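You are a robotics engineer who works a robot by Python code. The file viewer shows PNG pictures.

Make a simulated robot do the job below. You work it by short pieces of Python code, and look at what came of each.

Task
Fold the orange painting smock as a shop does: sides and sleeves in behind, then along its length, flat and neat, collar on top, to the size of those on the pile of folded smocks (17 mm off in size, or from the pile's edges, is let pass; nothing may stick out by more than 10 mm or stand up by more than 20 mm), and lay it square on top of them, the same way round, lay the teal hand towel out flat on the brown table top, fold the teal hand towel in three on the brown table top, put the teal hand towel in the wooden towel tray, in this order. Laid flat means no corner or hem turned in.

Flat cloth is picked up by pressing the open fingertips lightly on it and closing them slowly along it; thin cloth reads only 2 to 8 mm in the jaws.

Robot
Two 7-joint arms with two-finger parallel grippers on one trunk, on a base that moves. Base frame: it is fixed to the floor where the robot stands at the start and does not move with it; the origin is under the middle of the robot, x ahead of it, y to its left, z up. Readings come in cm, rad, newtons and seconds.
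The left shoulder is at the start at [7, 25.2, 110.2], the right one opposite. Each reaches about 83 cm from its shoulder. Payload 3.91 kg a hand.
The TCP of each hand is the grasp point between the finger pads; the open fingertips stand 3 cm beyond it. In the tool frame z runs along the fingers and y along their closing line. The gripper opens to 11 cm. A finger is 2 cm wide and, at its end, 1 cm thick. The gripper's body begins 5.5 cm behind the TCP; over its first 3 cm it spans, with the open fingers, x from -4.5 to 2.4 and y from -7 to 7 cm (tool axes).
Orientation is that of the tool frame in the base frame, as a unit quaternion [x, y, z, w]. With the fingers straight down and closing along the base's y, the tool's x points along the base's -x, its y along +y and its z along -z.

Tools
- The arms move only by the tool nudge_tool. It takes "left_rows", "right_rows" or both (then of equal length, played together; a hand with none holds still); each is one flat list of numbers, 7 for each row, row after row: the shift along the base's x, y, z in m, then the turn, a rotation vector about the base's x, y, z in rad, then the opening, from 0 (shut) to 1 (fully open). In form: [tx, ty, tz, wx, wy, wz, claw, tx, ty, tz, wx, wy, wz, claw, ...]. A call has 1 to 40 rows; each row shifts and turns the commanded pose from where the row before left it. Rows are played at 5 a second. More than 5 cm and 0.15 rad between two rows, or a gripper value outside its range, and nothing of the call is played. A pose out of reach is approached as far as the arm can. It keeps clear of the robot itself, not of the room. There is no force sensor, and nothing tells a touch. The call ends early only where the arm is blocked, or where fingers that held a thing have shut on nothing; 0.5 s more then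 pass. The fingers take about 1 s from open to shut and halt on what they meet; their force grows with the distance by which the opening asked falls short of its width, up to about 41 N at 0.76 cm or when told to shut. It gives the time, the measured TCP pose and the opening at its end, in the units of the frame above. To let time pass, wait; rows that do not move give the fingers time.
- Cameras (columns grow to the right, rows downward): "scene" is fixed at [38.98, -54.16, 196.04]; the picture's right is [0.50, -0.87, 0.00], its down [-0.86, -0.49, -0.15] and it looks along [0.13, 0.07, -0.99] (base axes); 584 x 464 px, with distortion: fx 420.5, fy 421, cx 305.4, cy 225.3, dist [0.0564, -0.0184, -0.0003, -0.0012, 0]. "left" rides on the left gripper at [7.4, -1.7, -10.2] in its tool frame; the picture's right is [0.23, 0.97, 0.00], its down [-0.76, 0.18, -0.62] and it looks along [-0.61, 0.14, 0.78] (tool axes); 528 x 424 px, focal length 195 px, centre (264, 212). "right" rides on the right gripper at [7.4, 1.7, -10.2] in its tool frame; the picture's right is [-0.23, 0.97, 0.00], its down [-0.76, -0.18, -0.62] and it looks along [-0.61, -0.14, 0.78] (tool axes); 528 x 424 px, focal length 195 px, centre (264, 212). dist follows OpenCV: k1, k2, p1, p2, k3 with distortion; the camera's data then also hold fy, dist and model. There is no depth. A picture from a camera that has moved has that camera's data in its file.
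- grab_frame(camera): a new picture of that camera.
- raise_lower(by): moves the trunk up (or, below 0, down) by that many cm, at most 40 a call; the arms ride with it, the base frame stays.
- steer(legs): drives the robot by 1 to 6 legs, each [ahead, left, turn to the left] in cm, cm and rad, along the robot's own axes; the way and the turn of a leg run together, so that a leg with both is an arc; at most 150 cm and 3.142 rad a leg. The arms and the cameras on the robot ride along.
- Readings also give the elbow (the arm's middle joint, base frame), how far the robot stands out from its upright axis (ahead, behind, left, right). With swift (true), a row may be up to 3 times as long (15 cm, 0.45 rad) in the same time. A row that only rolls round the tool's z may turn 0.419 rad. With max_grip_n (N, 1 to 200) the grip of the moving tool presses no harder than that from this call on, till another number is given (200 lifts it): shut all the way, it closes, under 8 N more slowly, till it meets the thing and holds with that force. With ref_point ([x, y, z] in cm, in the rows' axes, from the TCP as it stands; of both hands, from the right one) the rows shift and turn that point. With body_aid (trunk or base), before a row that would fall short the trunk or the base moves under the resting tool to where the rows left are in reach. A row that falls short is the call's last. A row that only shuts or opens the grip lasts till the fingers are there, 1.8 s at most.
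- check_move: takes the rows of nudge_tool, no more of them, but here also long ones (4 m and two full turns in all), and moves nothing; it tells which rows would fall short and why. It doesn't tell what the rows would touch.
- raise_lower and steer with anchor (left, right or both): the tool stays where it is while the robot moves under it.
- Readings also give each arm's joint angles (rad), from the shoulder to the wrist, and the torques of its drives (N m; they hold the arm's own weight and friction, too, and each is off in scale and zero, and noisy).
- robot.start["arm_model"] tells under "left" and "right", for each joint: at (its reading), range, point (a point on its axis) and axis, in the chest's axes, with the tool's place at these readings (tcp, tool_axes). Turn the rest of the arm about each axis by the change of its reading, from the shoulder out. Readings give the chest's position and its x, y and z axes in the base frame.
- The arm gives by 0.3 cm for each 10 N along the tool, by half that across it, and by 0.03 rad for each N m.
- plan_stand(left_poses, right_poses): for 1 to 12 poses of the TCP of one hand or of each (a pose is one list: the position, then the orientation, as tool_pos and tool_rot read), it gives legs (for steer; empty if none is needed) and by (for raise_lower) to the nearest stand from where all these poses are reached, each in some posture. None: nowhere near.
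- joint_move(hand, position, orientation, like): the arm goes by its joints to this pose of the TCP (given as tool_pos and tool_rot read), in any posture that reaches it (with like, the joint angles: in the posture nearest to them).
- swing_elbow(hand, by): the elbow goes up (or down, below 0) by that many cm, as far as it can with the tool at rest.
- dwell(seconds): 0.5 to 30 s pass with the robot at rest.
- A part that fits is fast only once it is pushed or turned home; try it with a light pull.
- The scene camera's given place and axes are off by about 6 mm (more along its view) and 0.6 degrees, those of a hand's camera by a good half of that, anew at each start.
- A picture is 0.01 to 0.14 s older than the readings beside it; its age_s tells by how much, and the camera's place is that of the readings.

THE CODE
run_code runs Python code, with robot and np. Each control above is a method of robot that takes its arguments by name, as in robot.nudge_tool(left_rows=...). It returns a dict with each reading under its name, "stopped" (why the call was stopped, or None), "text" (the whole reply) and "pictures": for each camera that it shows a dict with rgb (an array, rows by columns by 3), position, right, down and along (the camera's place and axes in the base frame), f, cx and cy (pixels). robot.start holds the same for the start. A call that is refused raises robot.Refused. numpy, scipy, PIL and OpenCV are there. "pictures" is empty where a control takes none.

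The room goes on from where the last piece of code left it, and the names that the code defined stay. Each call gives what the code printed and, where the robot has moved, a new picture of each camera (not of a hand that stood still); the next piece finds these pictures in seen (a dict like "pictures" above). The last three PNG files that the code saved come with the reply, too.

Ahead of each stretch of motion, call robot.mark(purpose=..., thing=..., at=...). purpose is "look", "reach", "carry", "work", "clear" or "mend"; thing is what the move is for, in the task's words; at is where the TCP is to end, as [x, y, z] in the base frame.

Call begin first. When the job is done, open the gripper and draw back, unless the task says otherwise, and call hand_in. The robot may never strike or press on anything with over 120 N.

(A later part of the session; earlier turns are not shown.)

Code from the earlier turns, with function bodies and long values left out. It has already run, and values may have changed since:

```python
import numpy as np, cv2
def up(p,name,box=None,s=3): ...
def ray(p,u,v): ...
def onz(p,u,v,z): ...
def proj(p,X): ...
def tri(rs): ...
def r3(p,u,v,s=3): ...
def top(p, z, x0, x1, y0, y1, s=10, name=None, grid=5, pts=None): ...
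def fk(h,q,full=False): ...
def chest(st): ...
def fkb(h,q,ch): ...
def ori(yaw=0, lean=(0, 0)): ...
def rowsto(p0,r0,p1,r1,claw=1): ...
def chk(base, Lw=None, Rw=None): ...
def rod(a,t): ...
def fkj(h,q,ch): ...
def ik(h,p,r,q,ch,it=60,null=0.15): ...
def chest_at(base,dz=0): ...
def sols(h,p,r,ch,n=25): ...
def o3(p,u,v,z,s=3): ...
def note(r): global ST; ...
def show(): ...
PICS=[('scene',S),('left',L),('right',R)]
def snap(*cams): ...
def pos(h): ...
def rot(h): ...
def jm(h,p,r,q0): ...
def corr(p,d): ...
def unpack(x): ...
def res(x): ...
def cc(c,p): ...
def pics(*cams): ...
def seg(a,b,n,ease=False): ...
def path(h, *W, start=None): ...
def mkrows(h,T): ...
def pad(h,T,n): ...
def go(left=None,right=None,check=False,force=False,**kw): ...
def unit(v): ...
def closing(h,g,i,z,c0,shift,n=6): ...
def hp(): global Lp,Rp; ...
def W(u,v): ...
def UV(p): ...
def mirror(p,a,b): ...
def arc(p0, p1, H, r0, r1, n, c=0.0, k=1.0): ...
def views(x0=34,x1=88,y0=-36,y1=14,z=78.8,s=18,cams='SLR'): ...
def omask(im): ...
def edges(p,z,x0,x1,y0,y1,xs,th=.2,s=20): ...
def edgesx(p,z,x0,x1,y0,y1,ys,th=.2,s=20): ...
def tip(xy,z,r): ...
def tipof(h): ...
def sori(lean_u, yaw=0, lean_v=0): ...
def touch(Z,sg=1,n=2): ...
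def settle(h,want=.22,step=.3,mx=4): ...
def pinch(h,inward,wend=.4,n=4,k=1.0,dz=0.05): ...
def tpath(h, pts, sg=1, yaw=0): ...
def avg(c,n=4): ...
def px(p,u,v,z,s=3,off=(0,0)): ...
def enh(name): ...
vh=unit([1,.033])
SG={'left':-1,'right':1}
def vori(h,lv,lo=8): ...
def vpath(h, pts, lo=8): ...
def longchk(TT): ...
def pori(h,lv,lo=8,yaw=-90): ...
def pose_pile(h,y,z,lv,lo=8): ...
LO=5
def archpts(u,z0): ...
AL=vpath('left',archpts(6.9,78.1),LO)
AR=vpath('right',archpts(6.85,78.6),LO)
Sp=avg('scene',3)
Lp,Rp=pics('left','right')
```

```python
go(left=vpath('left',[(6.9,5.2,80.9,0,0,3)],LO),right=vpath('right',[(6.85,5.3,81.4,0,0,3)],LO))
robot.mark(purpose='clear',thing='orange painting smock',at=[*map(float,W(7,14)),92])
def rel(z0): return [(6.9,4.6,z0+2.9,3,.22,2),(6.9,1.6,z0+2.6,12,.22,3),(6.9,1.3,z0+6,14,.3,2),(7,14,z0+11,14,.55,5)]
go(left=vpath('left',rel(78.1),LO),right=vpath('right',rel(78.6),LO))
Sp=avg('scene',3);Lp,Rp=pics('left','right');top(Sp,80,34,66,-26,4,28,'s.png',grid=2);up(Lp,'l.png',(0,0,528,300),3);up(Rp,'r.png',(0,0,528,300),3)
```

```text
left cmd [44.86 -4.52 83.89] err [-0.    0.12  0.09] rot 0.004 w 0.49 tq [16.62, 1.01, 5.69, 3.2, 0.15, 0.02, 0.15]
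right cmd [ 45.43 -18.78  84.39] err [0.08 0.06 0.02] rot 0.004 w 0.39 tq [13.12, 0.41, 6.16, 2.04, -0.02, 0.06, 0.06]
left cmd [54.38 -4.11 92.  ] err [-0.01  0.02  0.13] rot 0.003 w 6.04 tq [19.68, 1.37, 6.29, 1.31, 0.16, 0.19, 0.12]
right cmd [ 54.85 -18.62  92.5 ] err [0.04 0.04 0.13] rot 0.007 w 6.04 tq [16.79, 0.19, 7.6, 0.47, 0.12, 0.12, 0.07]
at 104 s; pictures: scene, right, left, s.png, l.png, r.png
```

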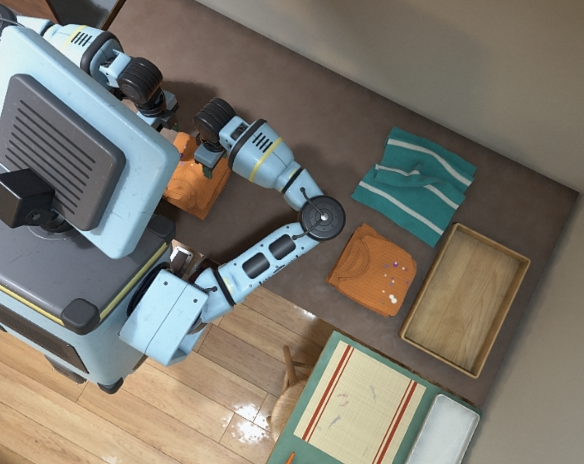

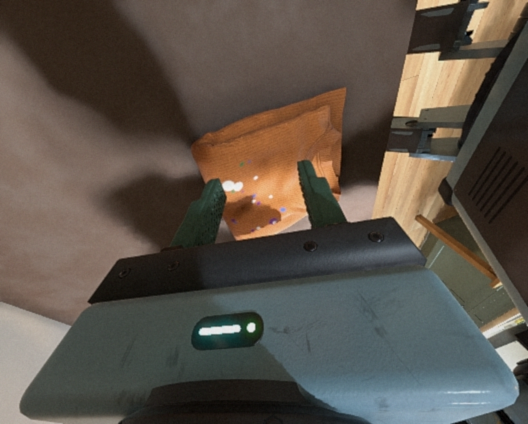

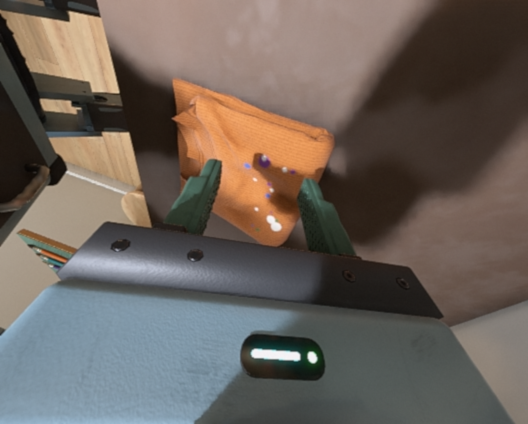

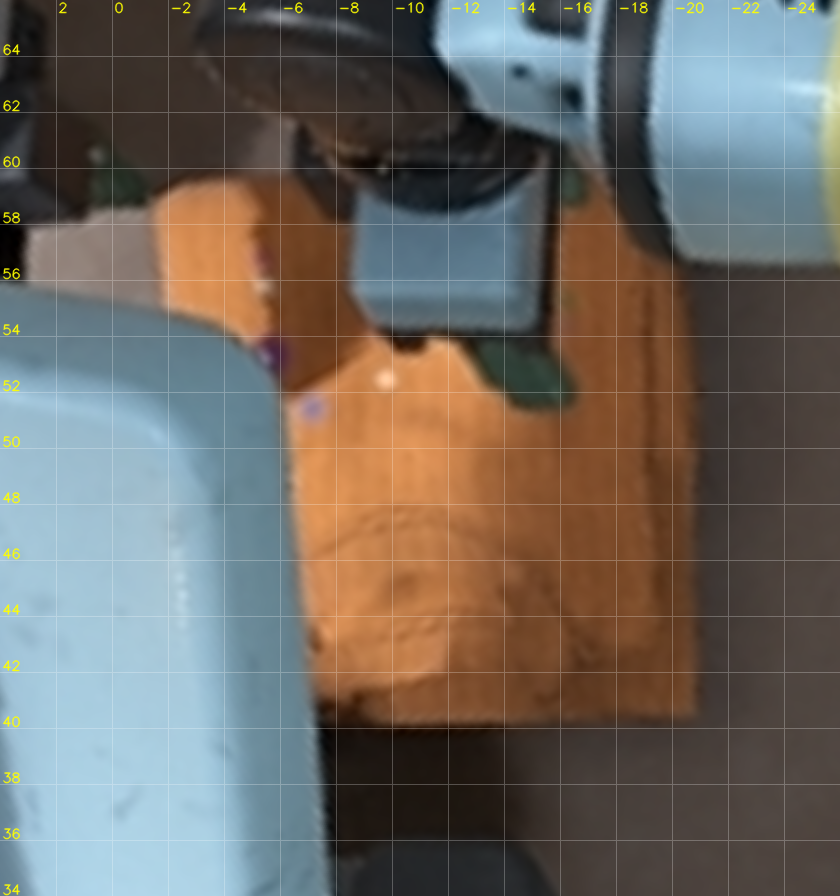

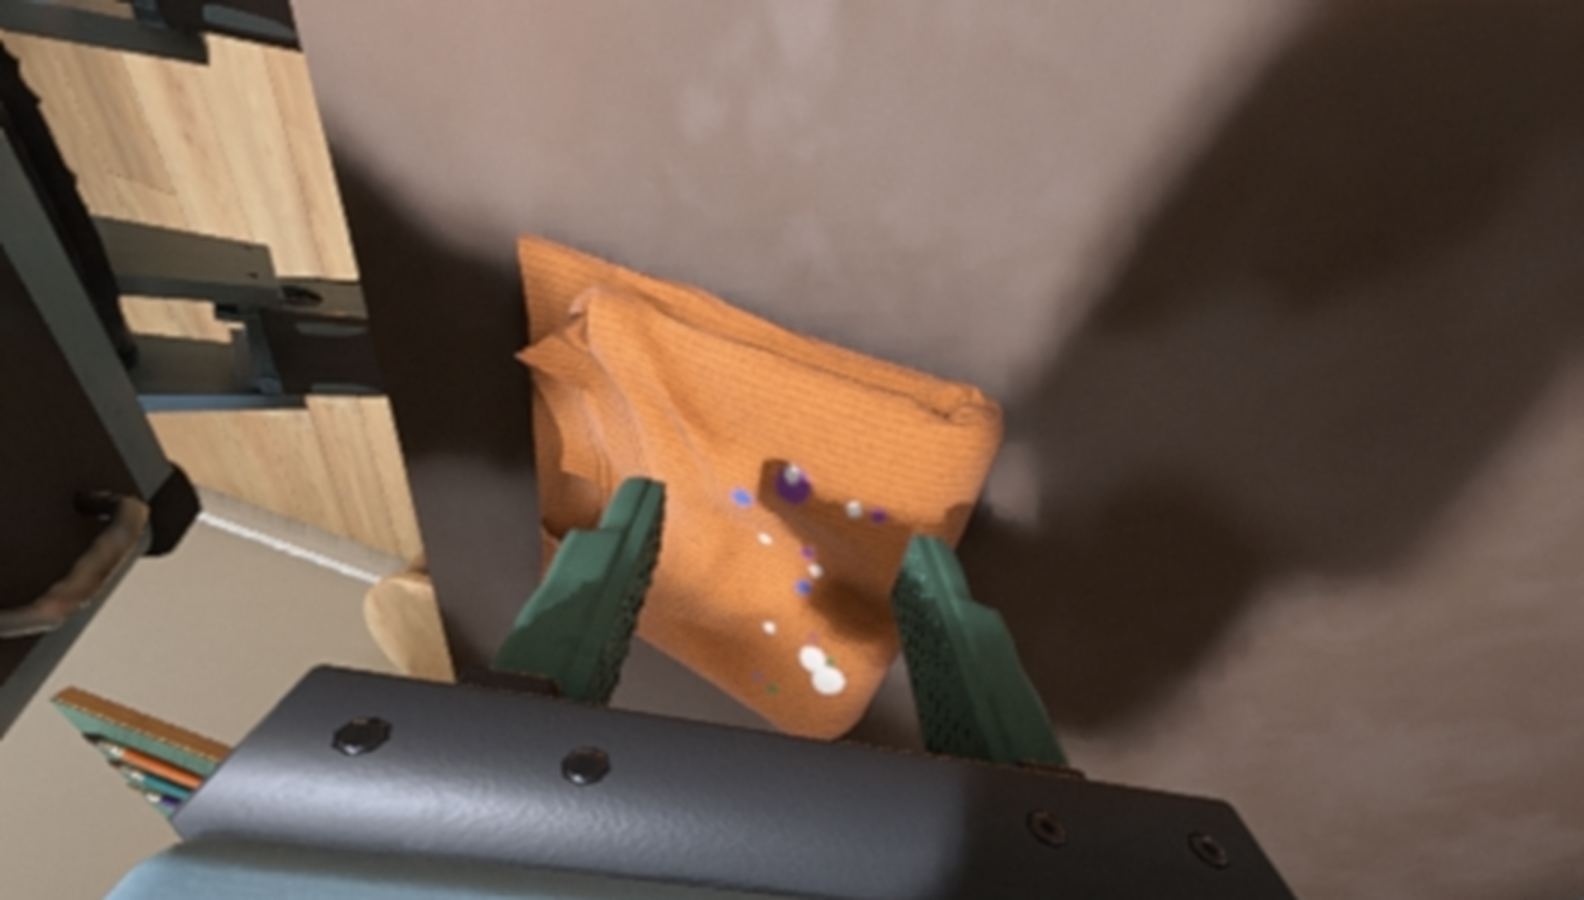

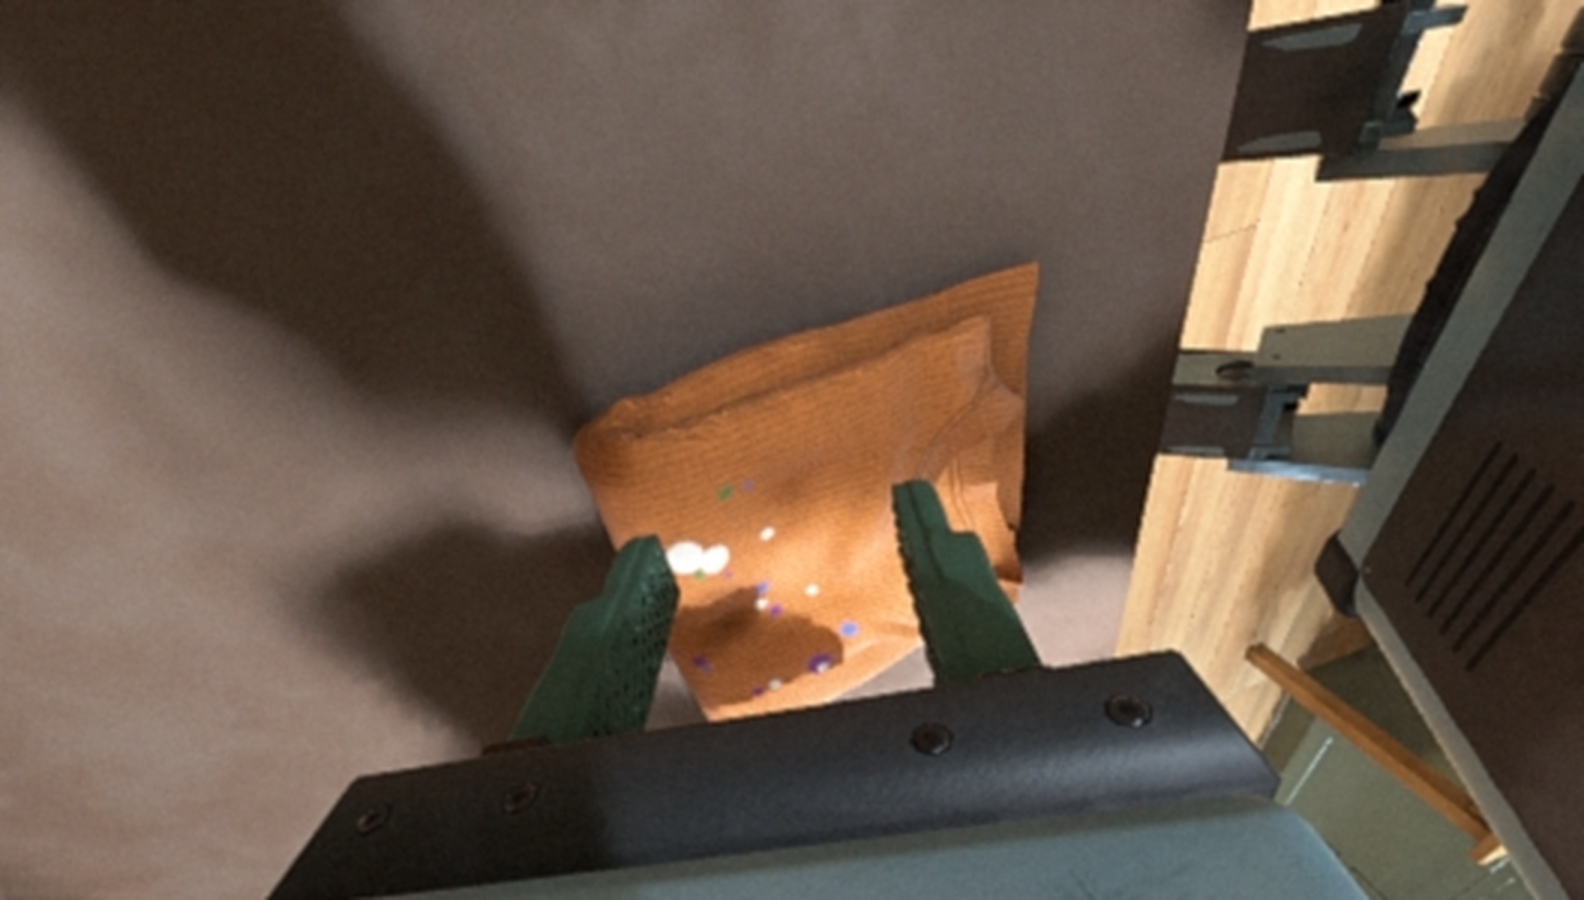

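```python
Lp=avg('left',3);Rp=avg('right',3)
for n,l,r in[('white1',(829,680),(686,557)),('white2',(812,658),(715,559)),('w small',(769,628),(767,534)),('green',(772,689),(725,493)),('w3',(815,570),(762,604)),('w4',(765,539),(812,590)),('blue',(742,497),(848,629)),('w5',(854,509),(775,684)),('purple',(794,487),(820,663)),('collar kink',(562,470),(996,484))]:
    print(n,tri([r3(Lp,*l),r3(Rp,*r)]))
top(Lp,80.3,35,65,-25,3,30,'l.png',grid=2);top(Rp,80.3,35,65,-25,3,30,'r.png',grid=2);up(Lp,'l2.png',(160,65,350,255),6)
```

```text
white1 (array([ 56.97, -14.94,  83.2 ]), [0.27, 0.27])
white2 (array([ 55.94, -14.29,  82.93]), [0.32, 0.32])
w small (array([ 53.65, -14.17,  82.21]), [0.34, 0.34])
green (array([ 54.79, -16.91,  83.18]), [0.36, 0.36])
w3 (array([ 54.66, -10.54,  81.77]), [0.32, 0.32])
w4 (array([ 52.25, -10.17,  81.5 ]), [0.34, 0.34])
blue (array([51.12, -8.05, 82.48]), [0.36, 0.36])
w5 (array([55.22, -6.6 , 82.89]), [0.3, 0.3])
purple (array([52.88, -6.74, 82.69]), [0.28, 0.28])
collar kink (array([ 42.36, -11.55,  80.11]), [0.44, 0.44])
at 104 s; pictures: l.png, r.png, l2.png
```

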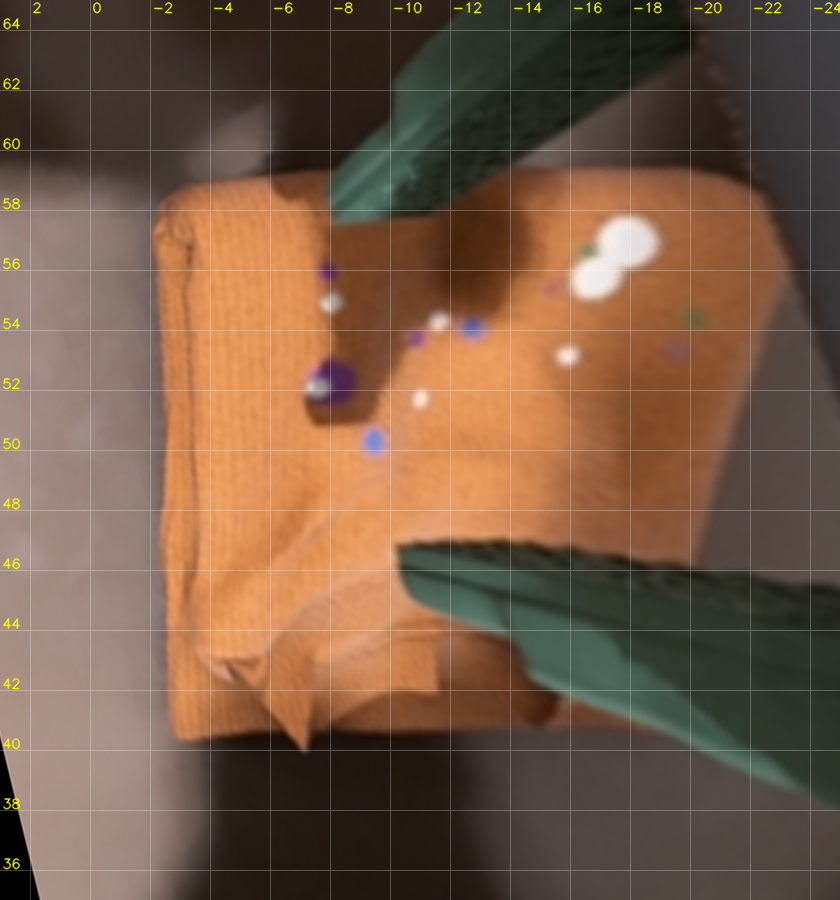

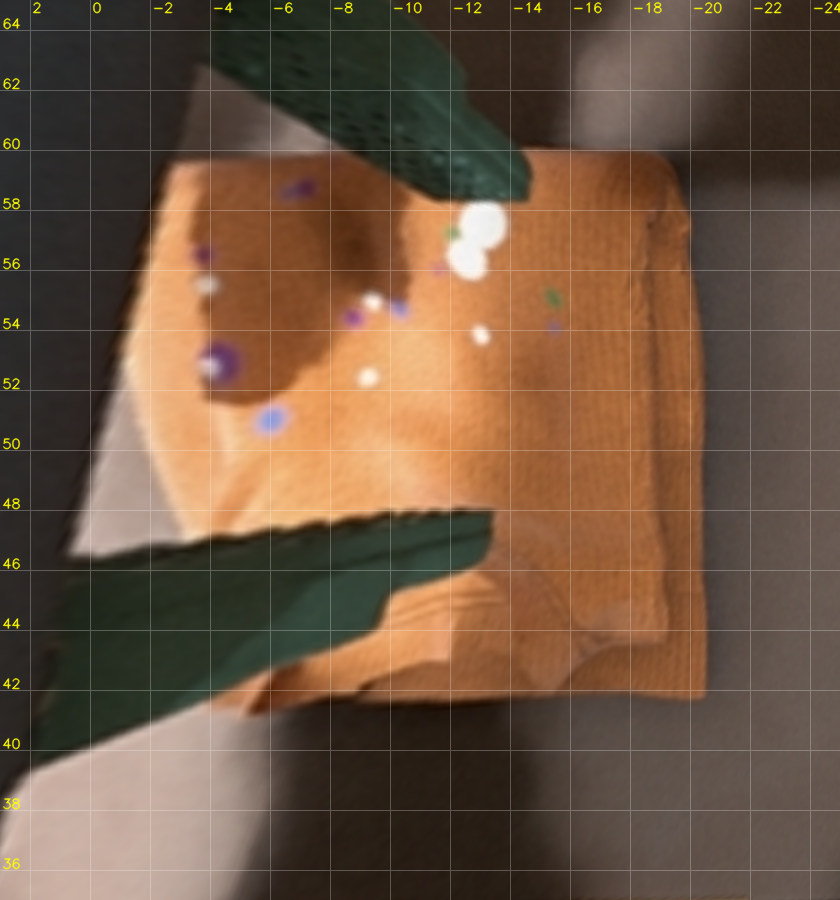

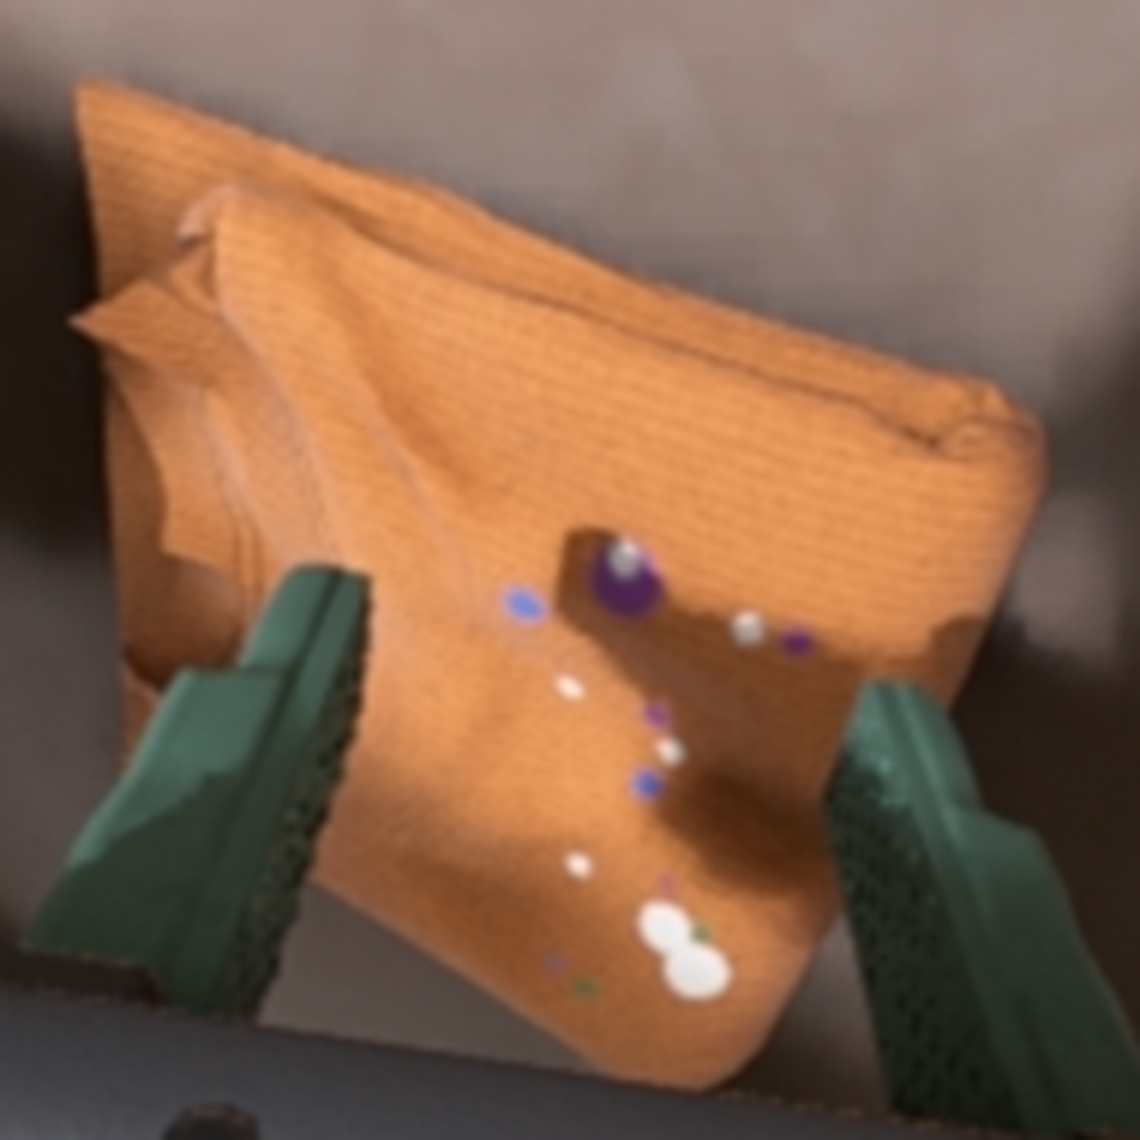

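```python
ZTH={'left':78.0,'right':78.48}
def scoop(h,u,vin,hin,w,n,th=None,t=1.3):
    if th is None: th=min(30,np.degrees(np.arcsin(min(1,t/(max(w,1.4)+.8)))))
    ww=max(w,1.4);a=np.radians(th)
    return (u,vin+ww/2*np.cos(a),ZTH[h]+.08+hin-ww/2*np.sin(a),th,w/11,n)
UG=5.7;VI=15.2
T={h:vpath(h,[scoop(h,UG,VI,7,7.3,3),scoop(h,UG,VI,2.2,7.3,5)],LO) for h in SG}
robot.mark(purpose='reach',thing='orange painting smock',at=[float(x) for x in T['right'][-1][0]])
go(**T);hp()
```

```text
left cmd [58.98 -5.26 82.64] err [-0.04  0.03  0.05] rot 0.002 w 7.35 tq [20.19, 0.5, 5.76, 1.71, 0.26, 0.0, 0.06]
right cmd [ 59.37 -17.17  83.12] err [0.02 0.01 0.1 ] rot 0.006 w 7.33 tq [16.98, 0.29, 7.58, 1.6, 0.05, 0.03, 0.06]
at 107 s; pictures: scene, right, left, l.png, r.png
```

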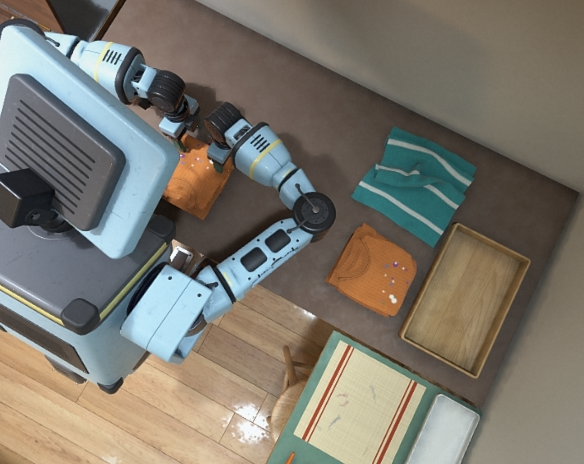

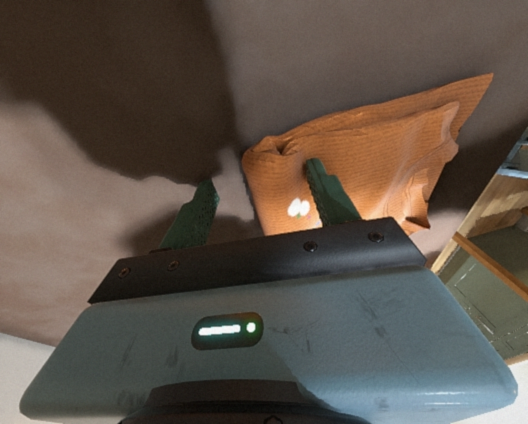

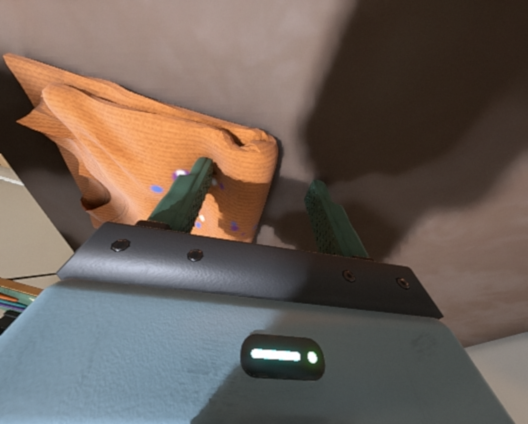

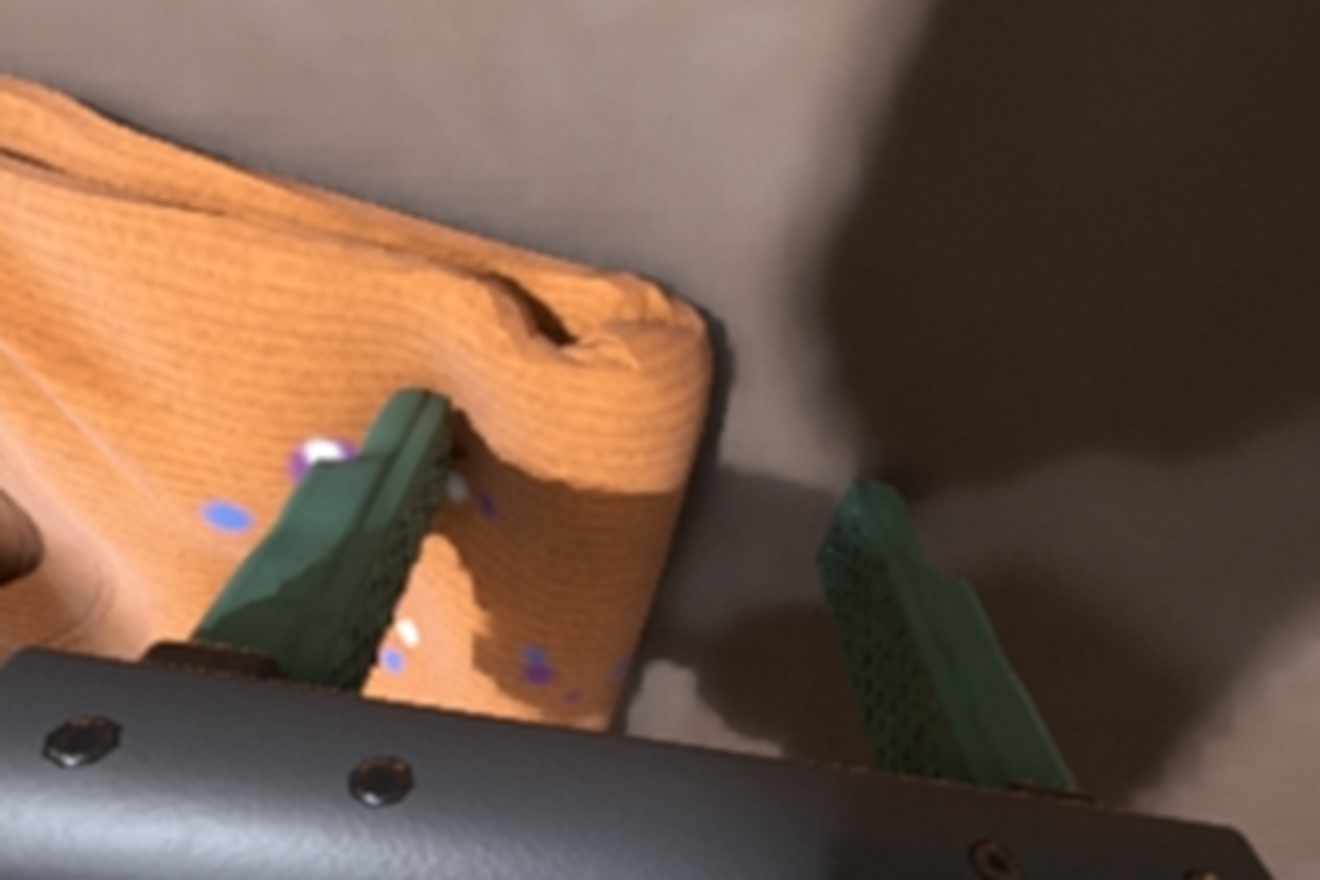

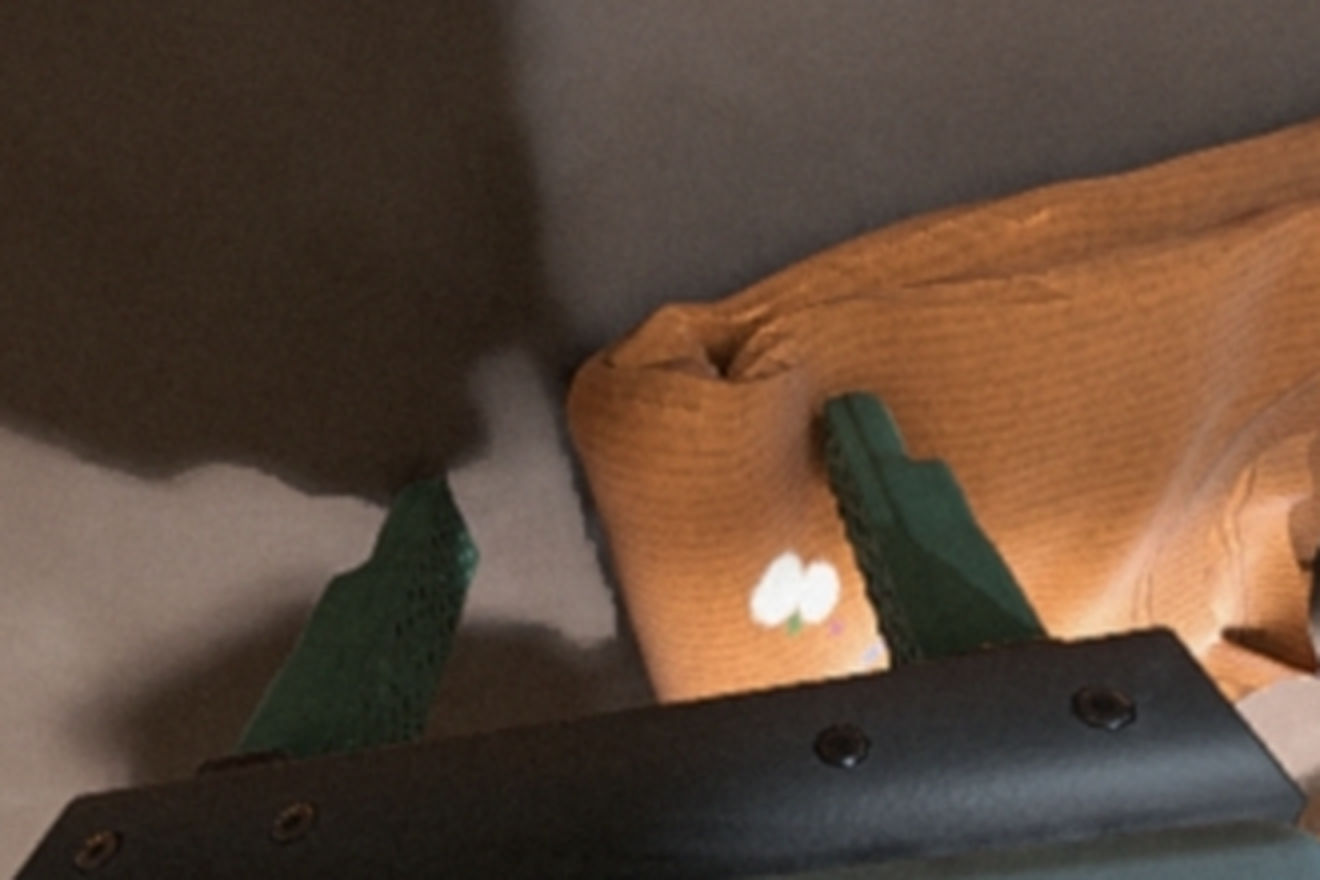

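```python
go(**{h:vpath(h,[scoop(h,UG,VI,1.25,6.6,2)],LO) for h in SG});hp()
```

```text
left cmd [58.67 -5.27 81.69] err [0.   0.05 0.23] rot 0.006 w 6.55 tq [19.36, 0.28, 5.47, 1.98, 0.13, 0.0, -0.02]
right cmd [ 59.06 -17.18  82.17] err [0.06 0.08 0.17] rot 0.006 w 6.65 tq [16.59, 0.05, 6.93, 1.08, 0.1, -0.05, -0.02]
at 110 s; pictures: scene, right, left, l.png, r.png
```

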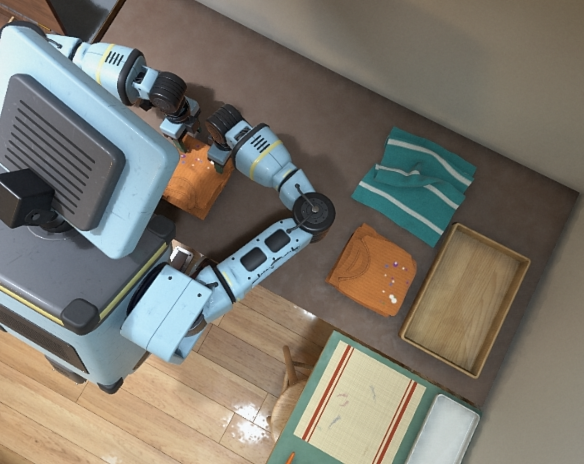

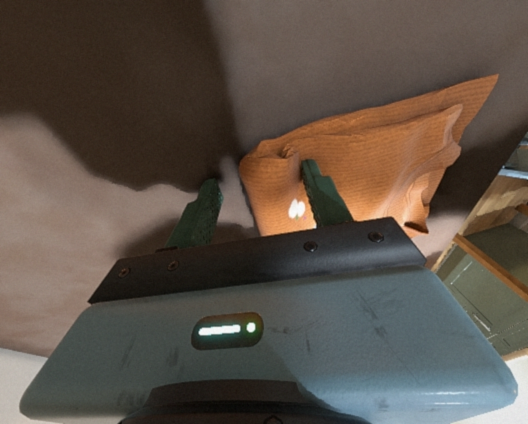

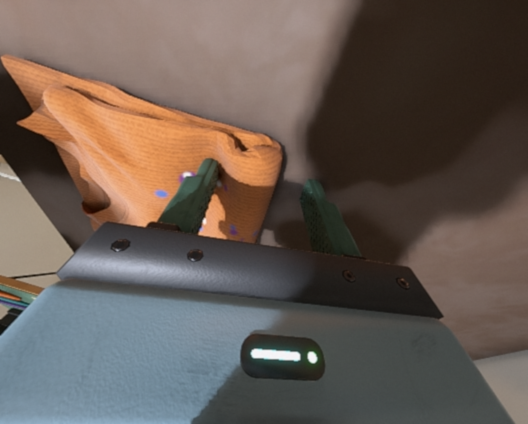

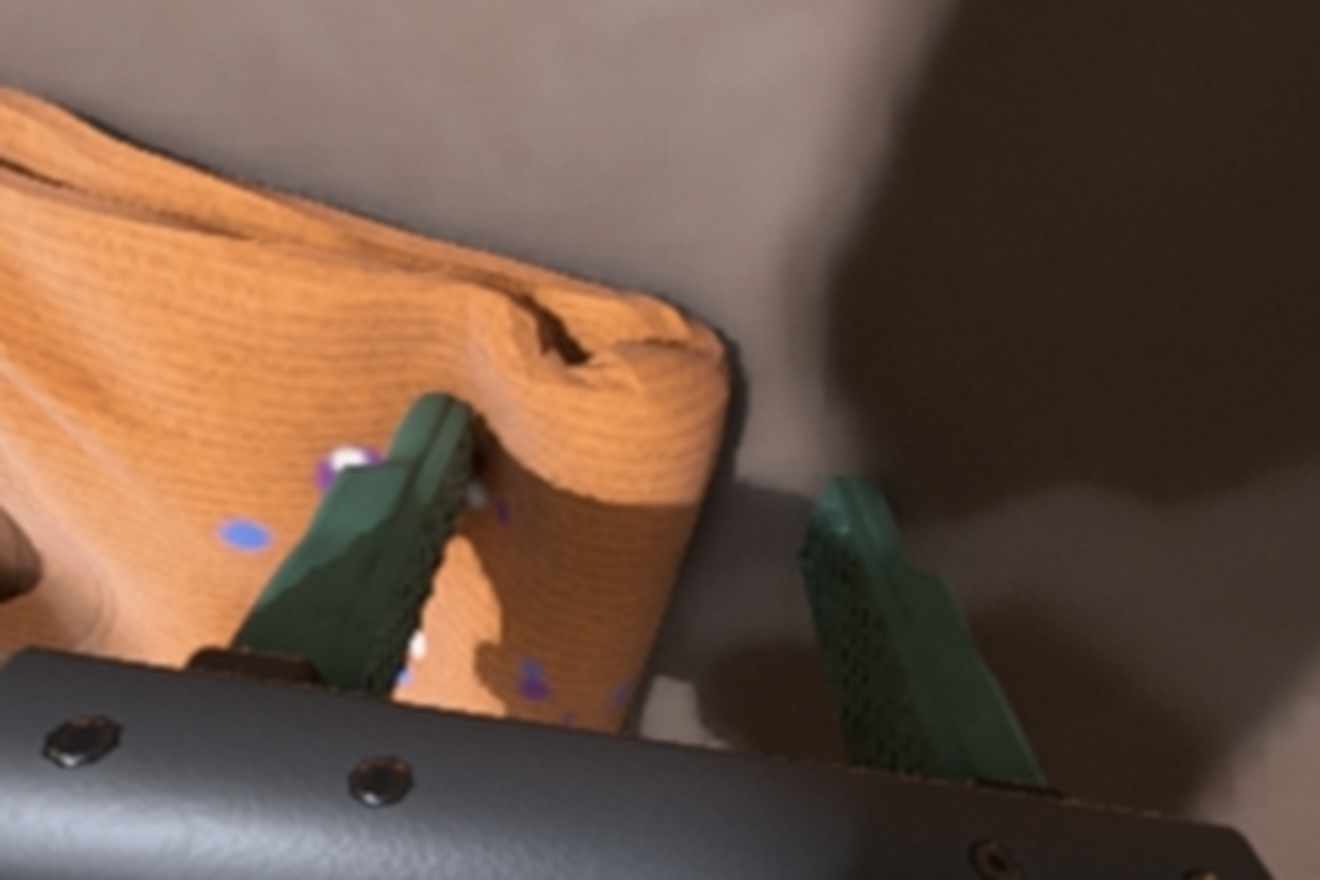

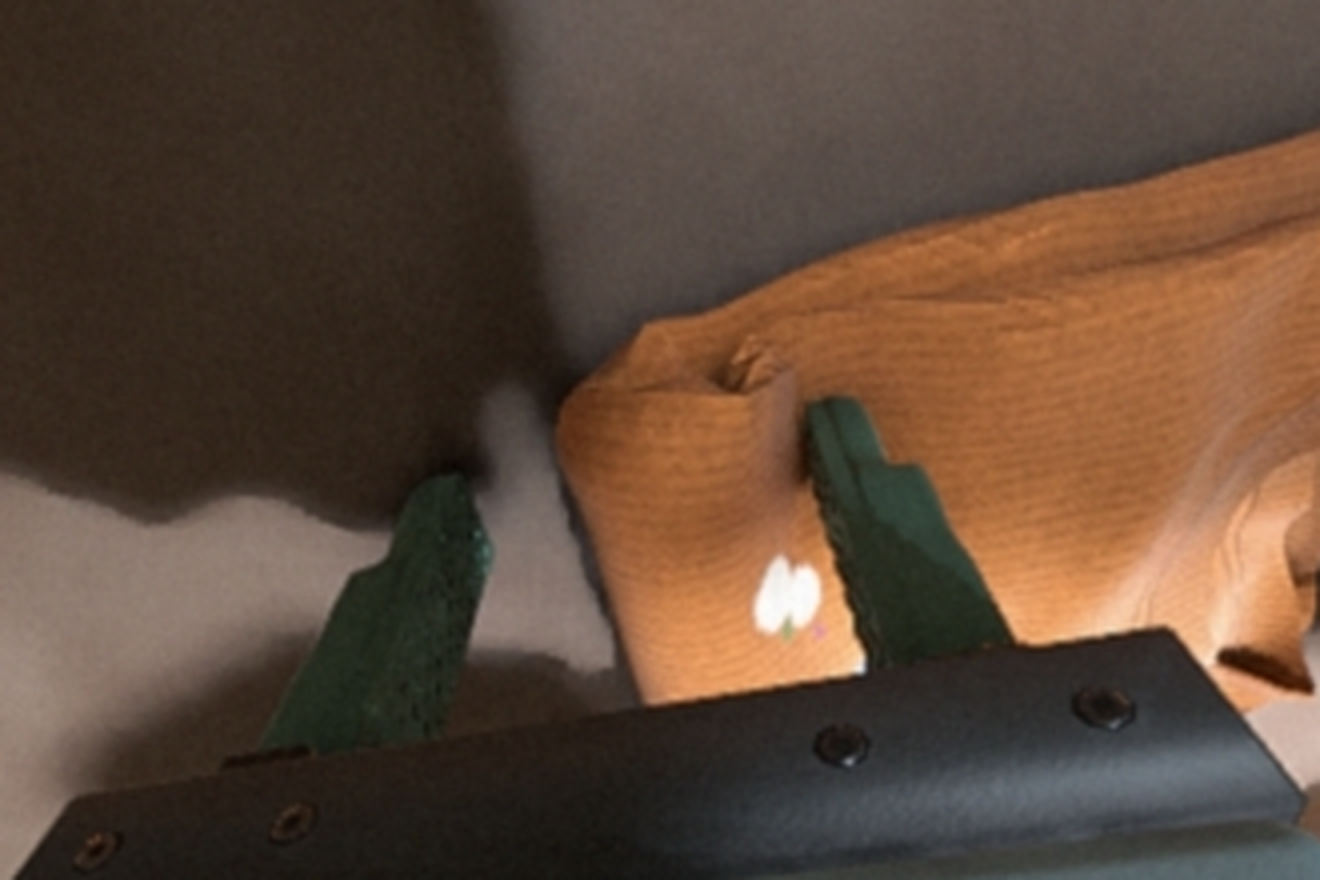

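```python
robot.mark(purpose='carry',thing='orange painting smock',at=[46,-75,87])
go(**{h:vpath(h,[scoop(h,UG,VI,1.27,w,1) for w in (5.9,5.2,4.5,3.9,3.3,2.8,2.3,1.9)]+[scoop(h,UG,VI,1.3,0,1,th=29)],LO) for h in SG},max_grip_n=18);hp()
```

```text
left cmd [56.96 -5.32 81.65] err [-0.01  0.02  0.14] rot 0.004 w 2.42 tq [19.74, 0.58, 5.62, 3.68, 0.44, 0.1, 0.08]
right cmd [ 57.35 -17.24  82.13] err [0.15 0.01 0.2 ] rot 0.007 w 2.68 tq [16.02, -0.52, 5.96, 1.86, 0.64, -0.03, -0.03]
at 115 s; pictures: scene, right, left, l.png, r.png
```

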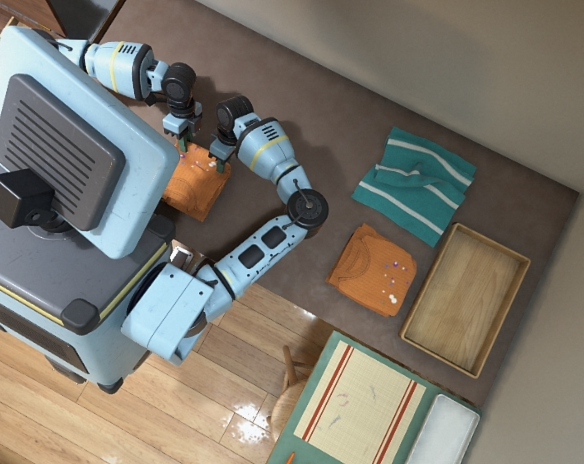

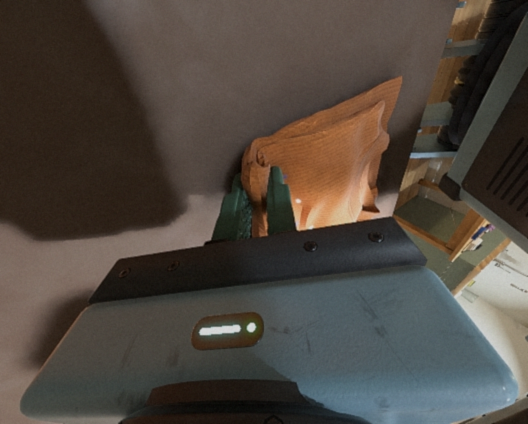

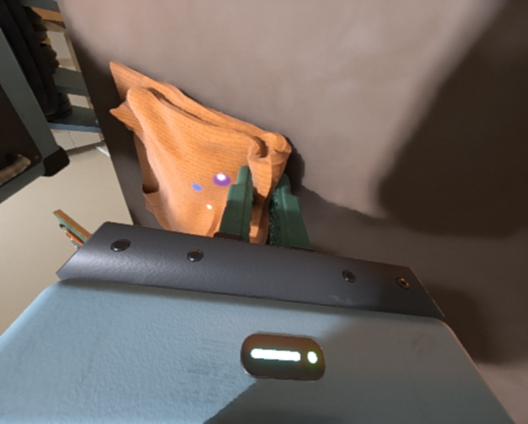

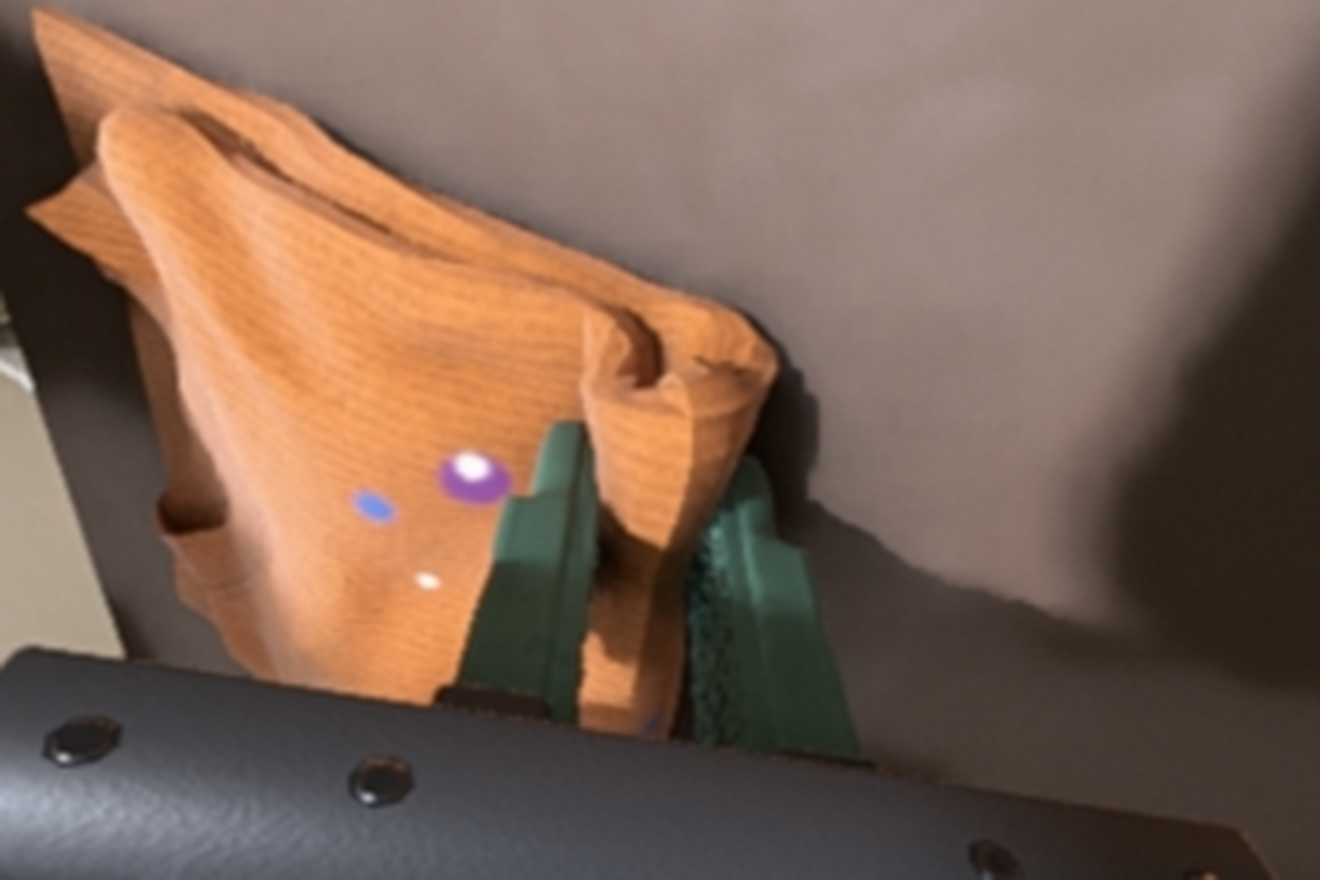

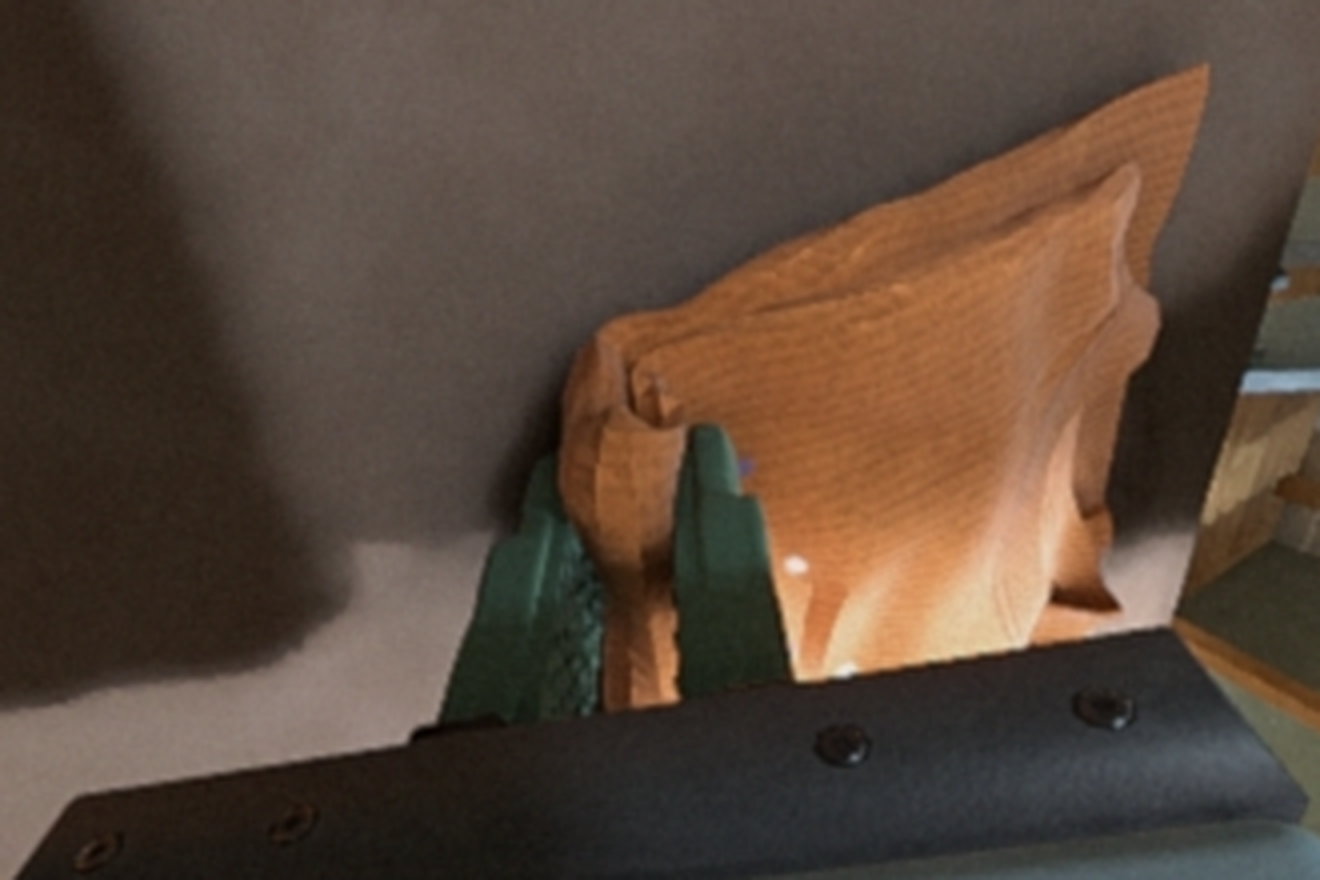

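```python
Ls=[p for c,p in PICS if c=='left'];Rs=[p for c,p in PICS if c=='right']
for i,p in enumerate(Ls): 
    if i>len(Ls)-8: print(i,p['position'])
up(Ls[-1],'a.png',(0,0,200,260),5);up(Ls[-4],'b.png',(0,0,200,260),5);up(Ls[-5],'c.png',(0,0,200,260),5)
```

```text
22 [75.36  4.67 91.01]
23 [ 57.01   4.19 105.  ]
24 [43.06  3.69 95.3 ]
25 [ 54.74   4.2  101.78]
26 [58.49  2.98 92.4 ]
27 [58.42  2.98 91.61]
28 [59.79  2.99 91.06]
at 115 s; pictures: a.png, b.png, c.png
```

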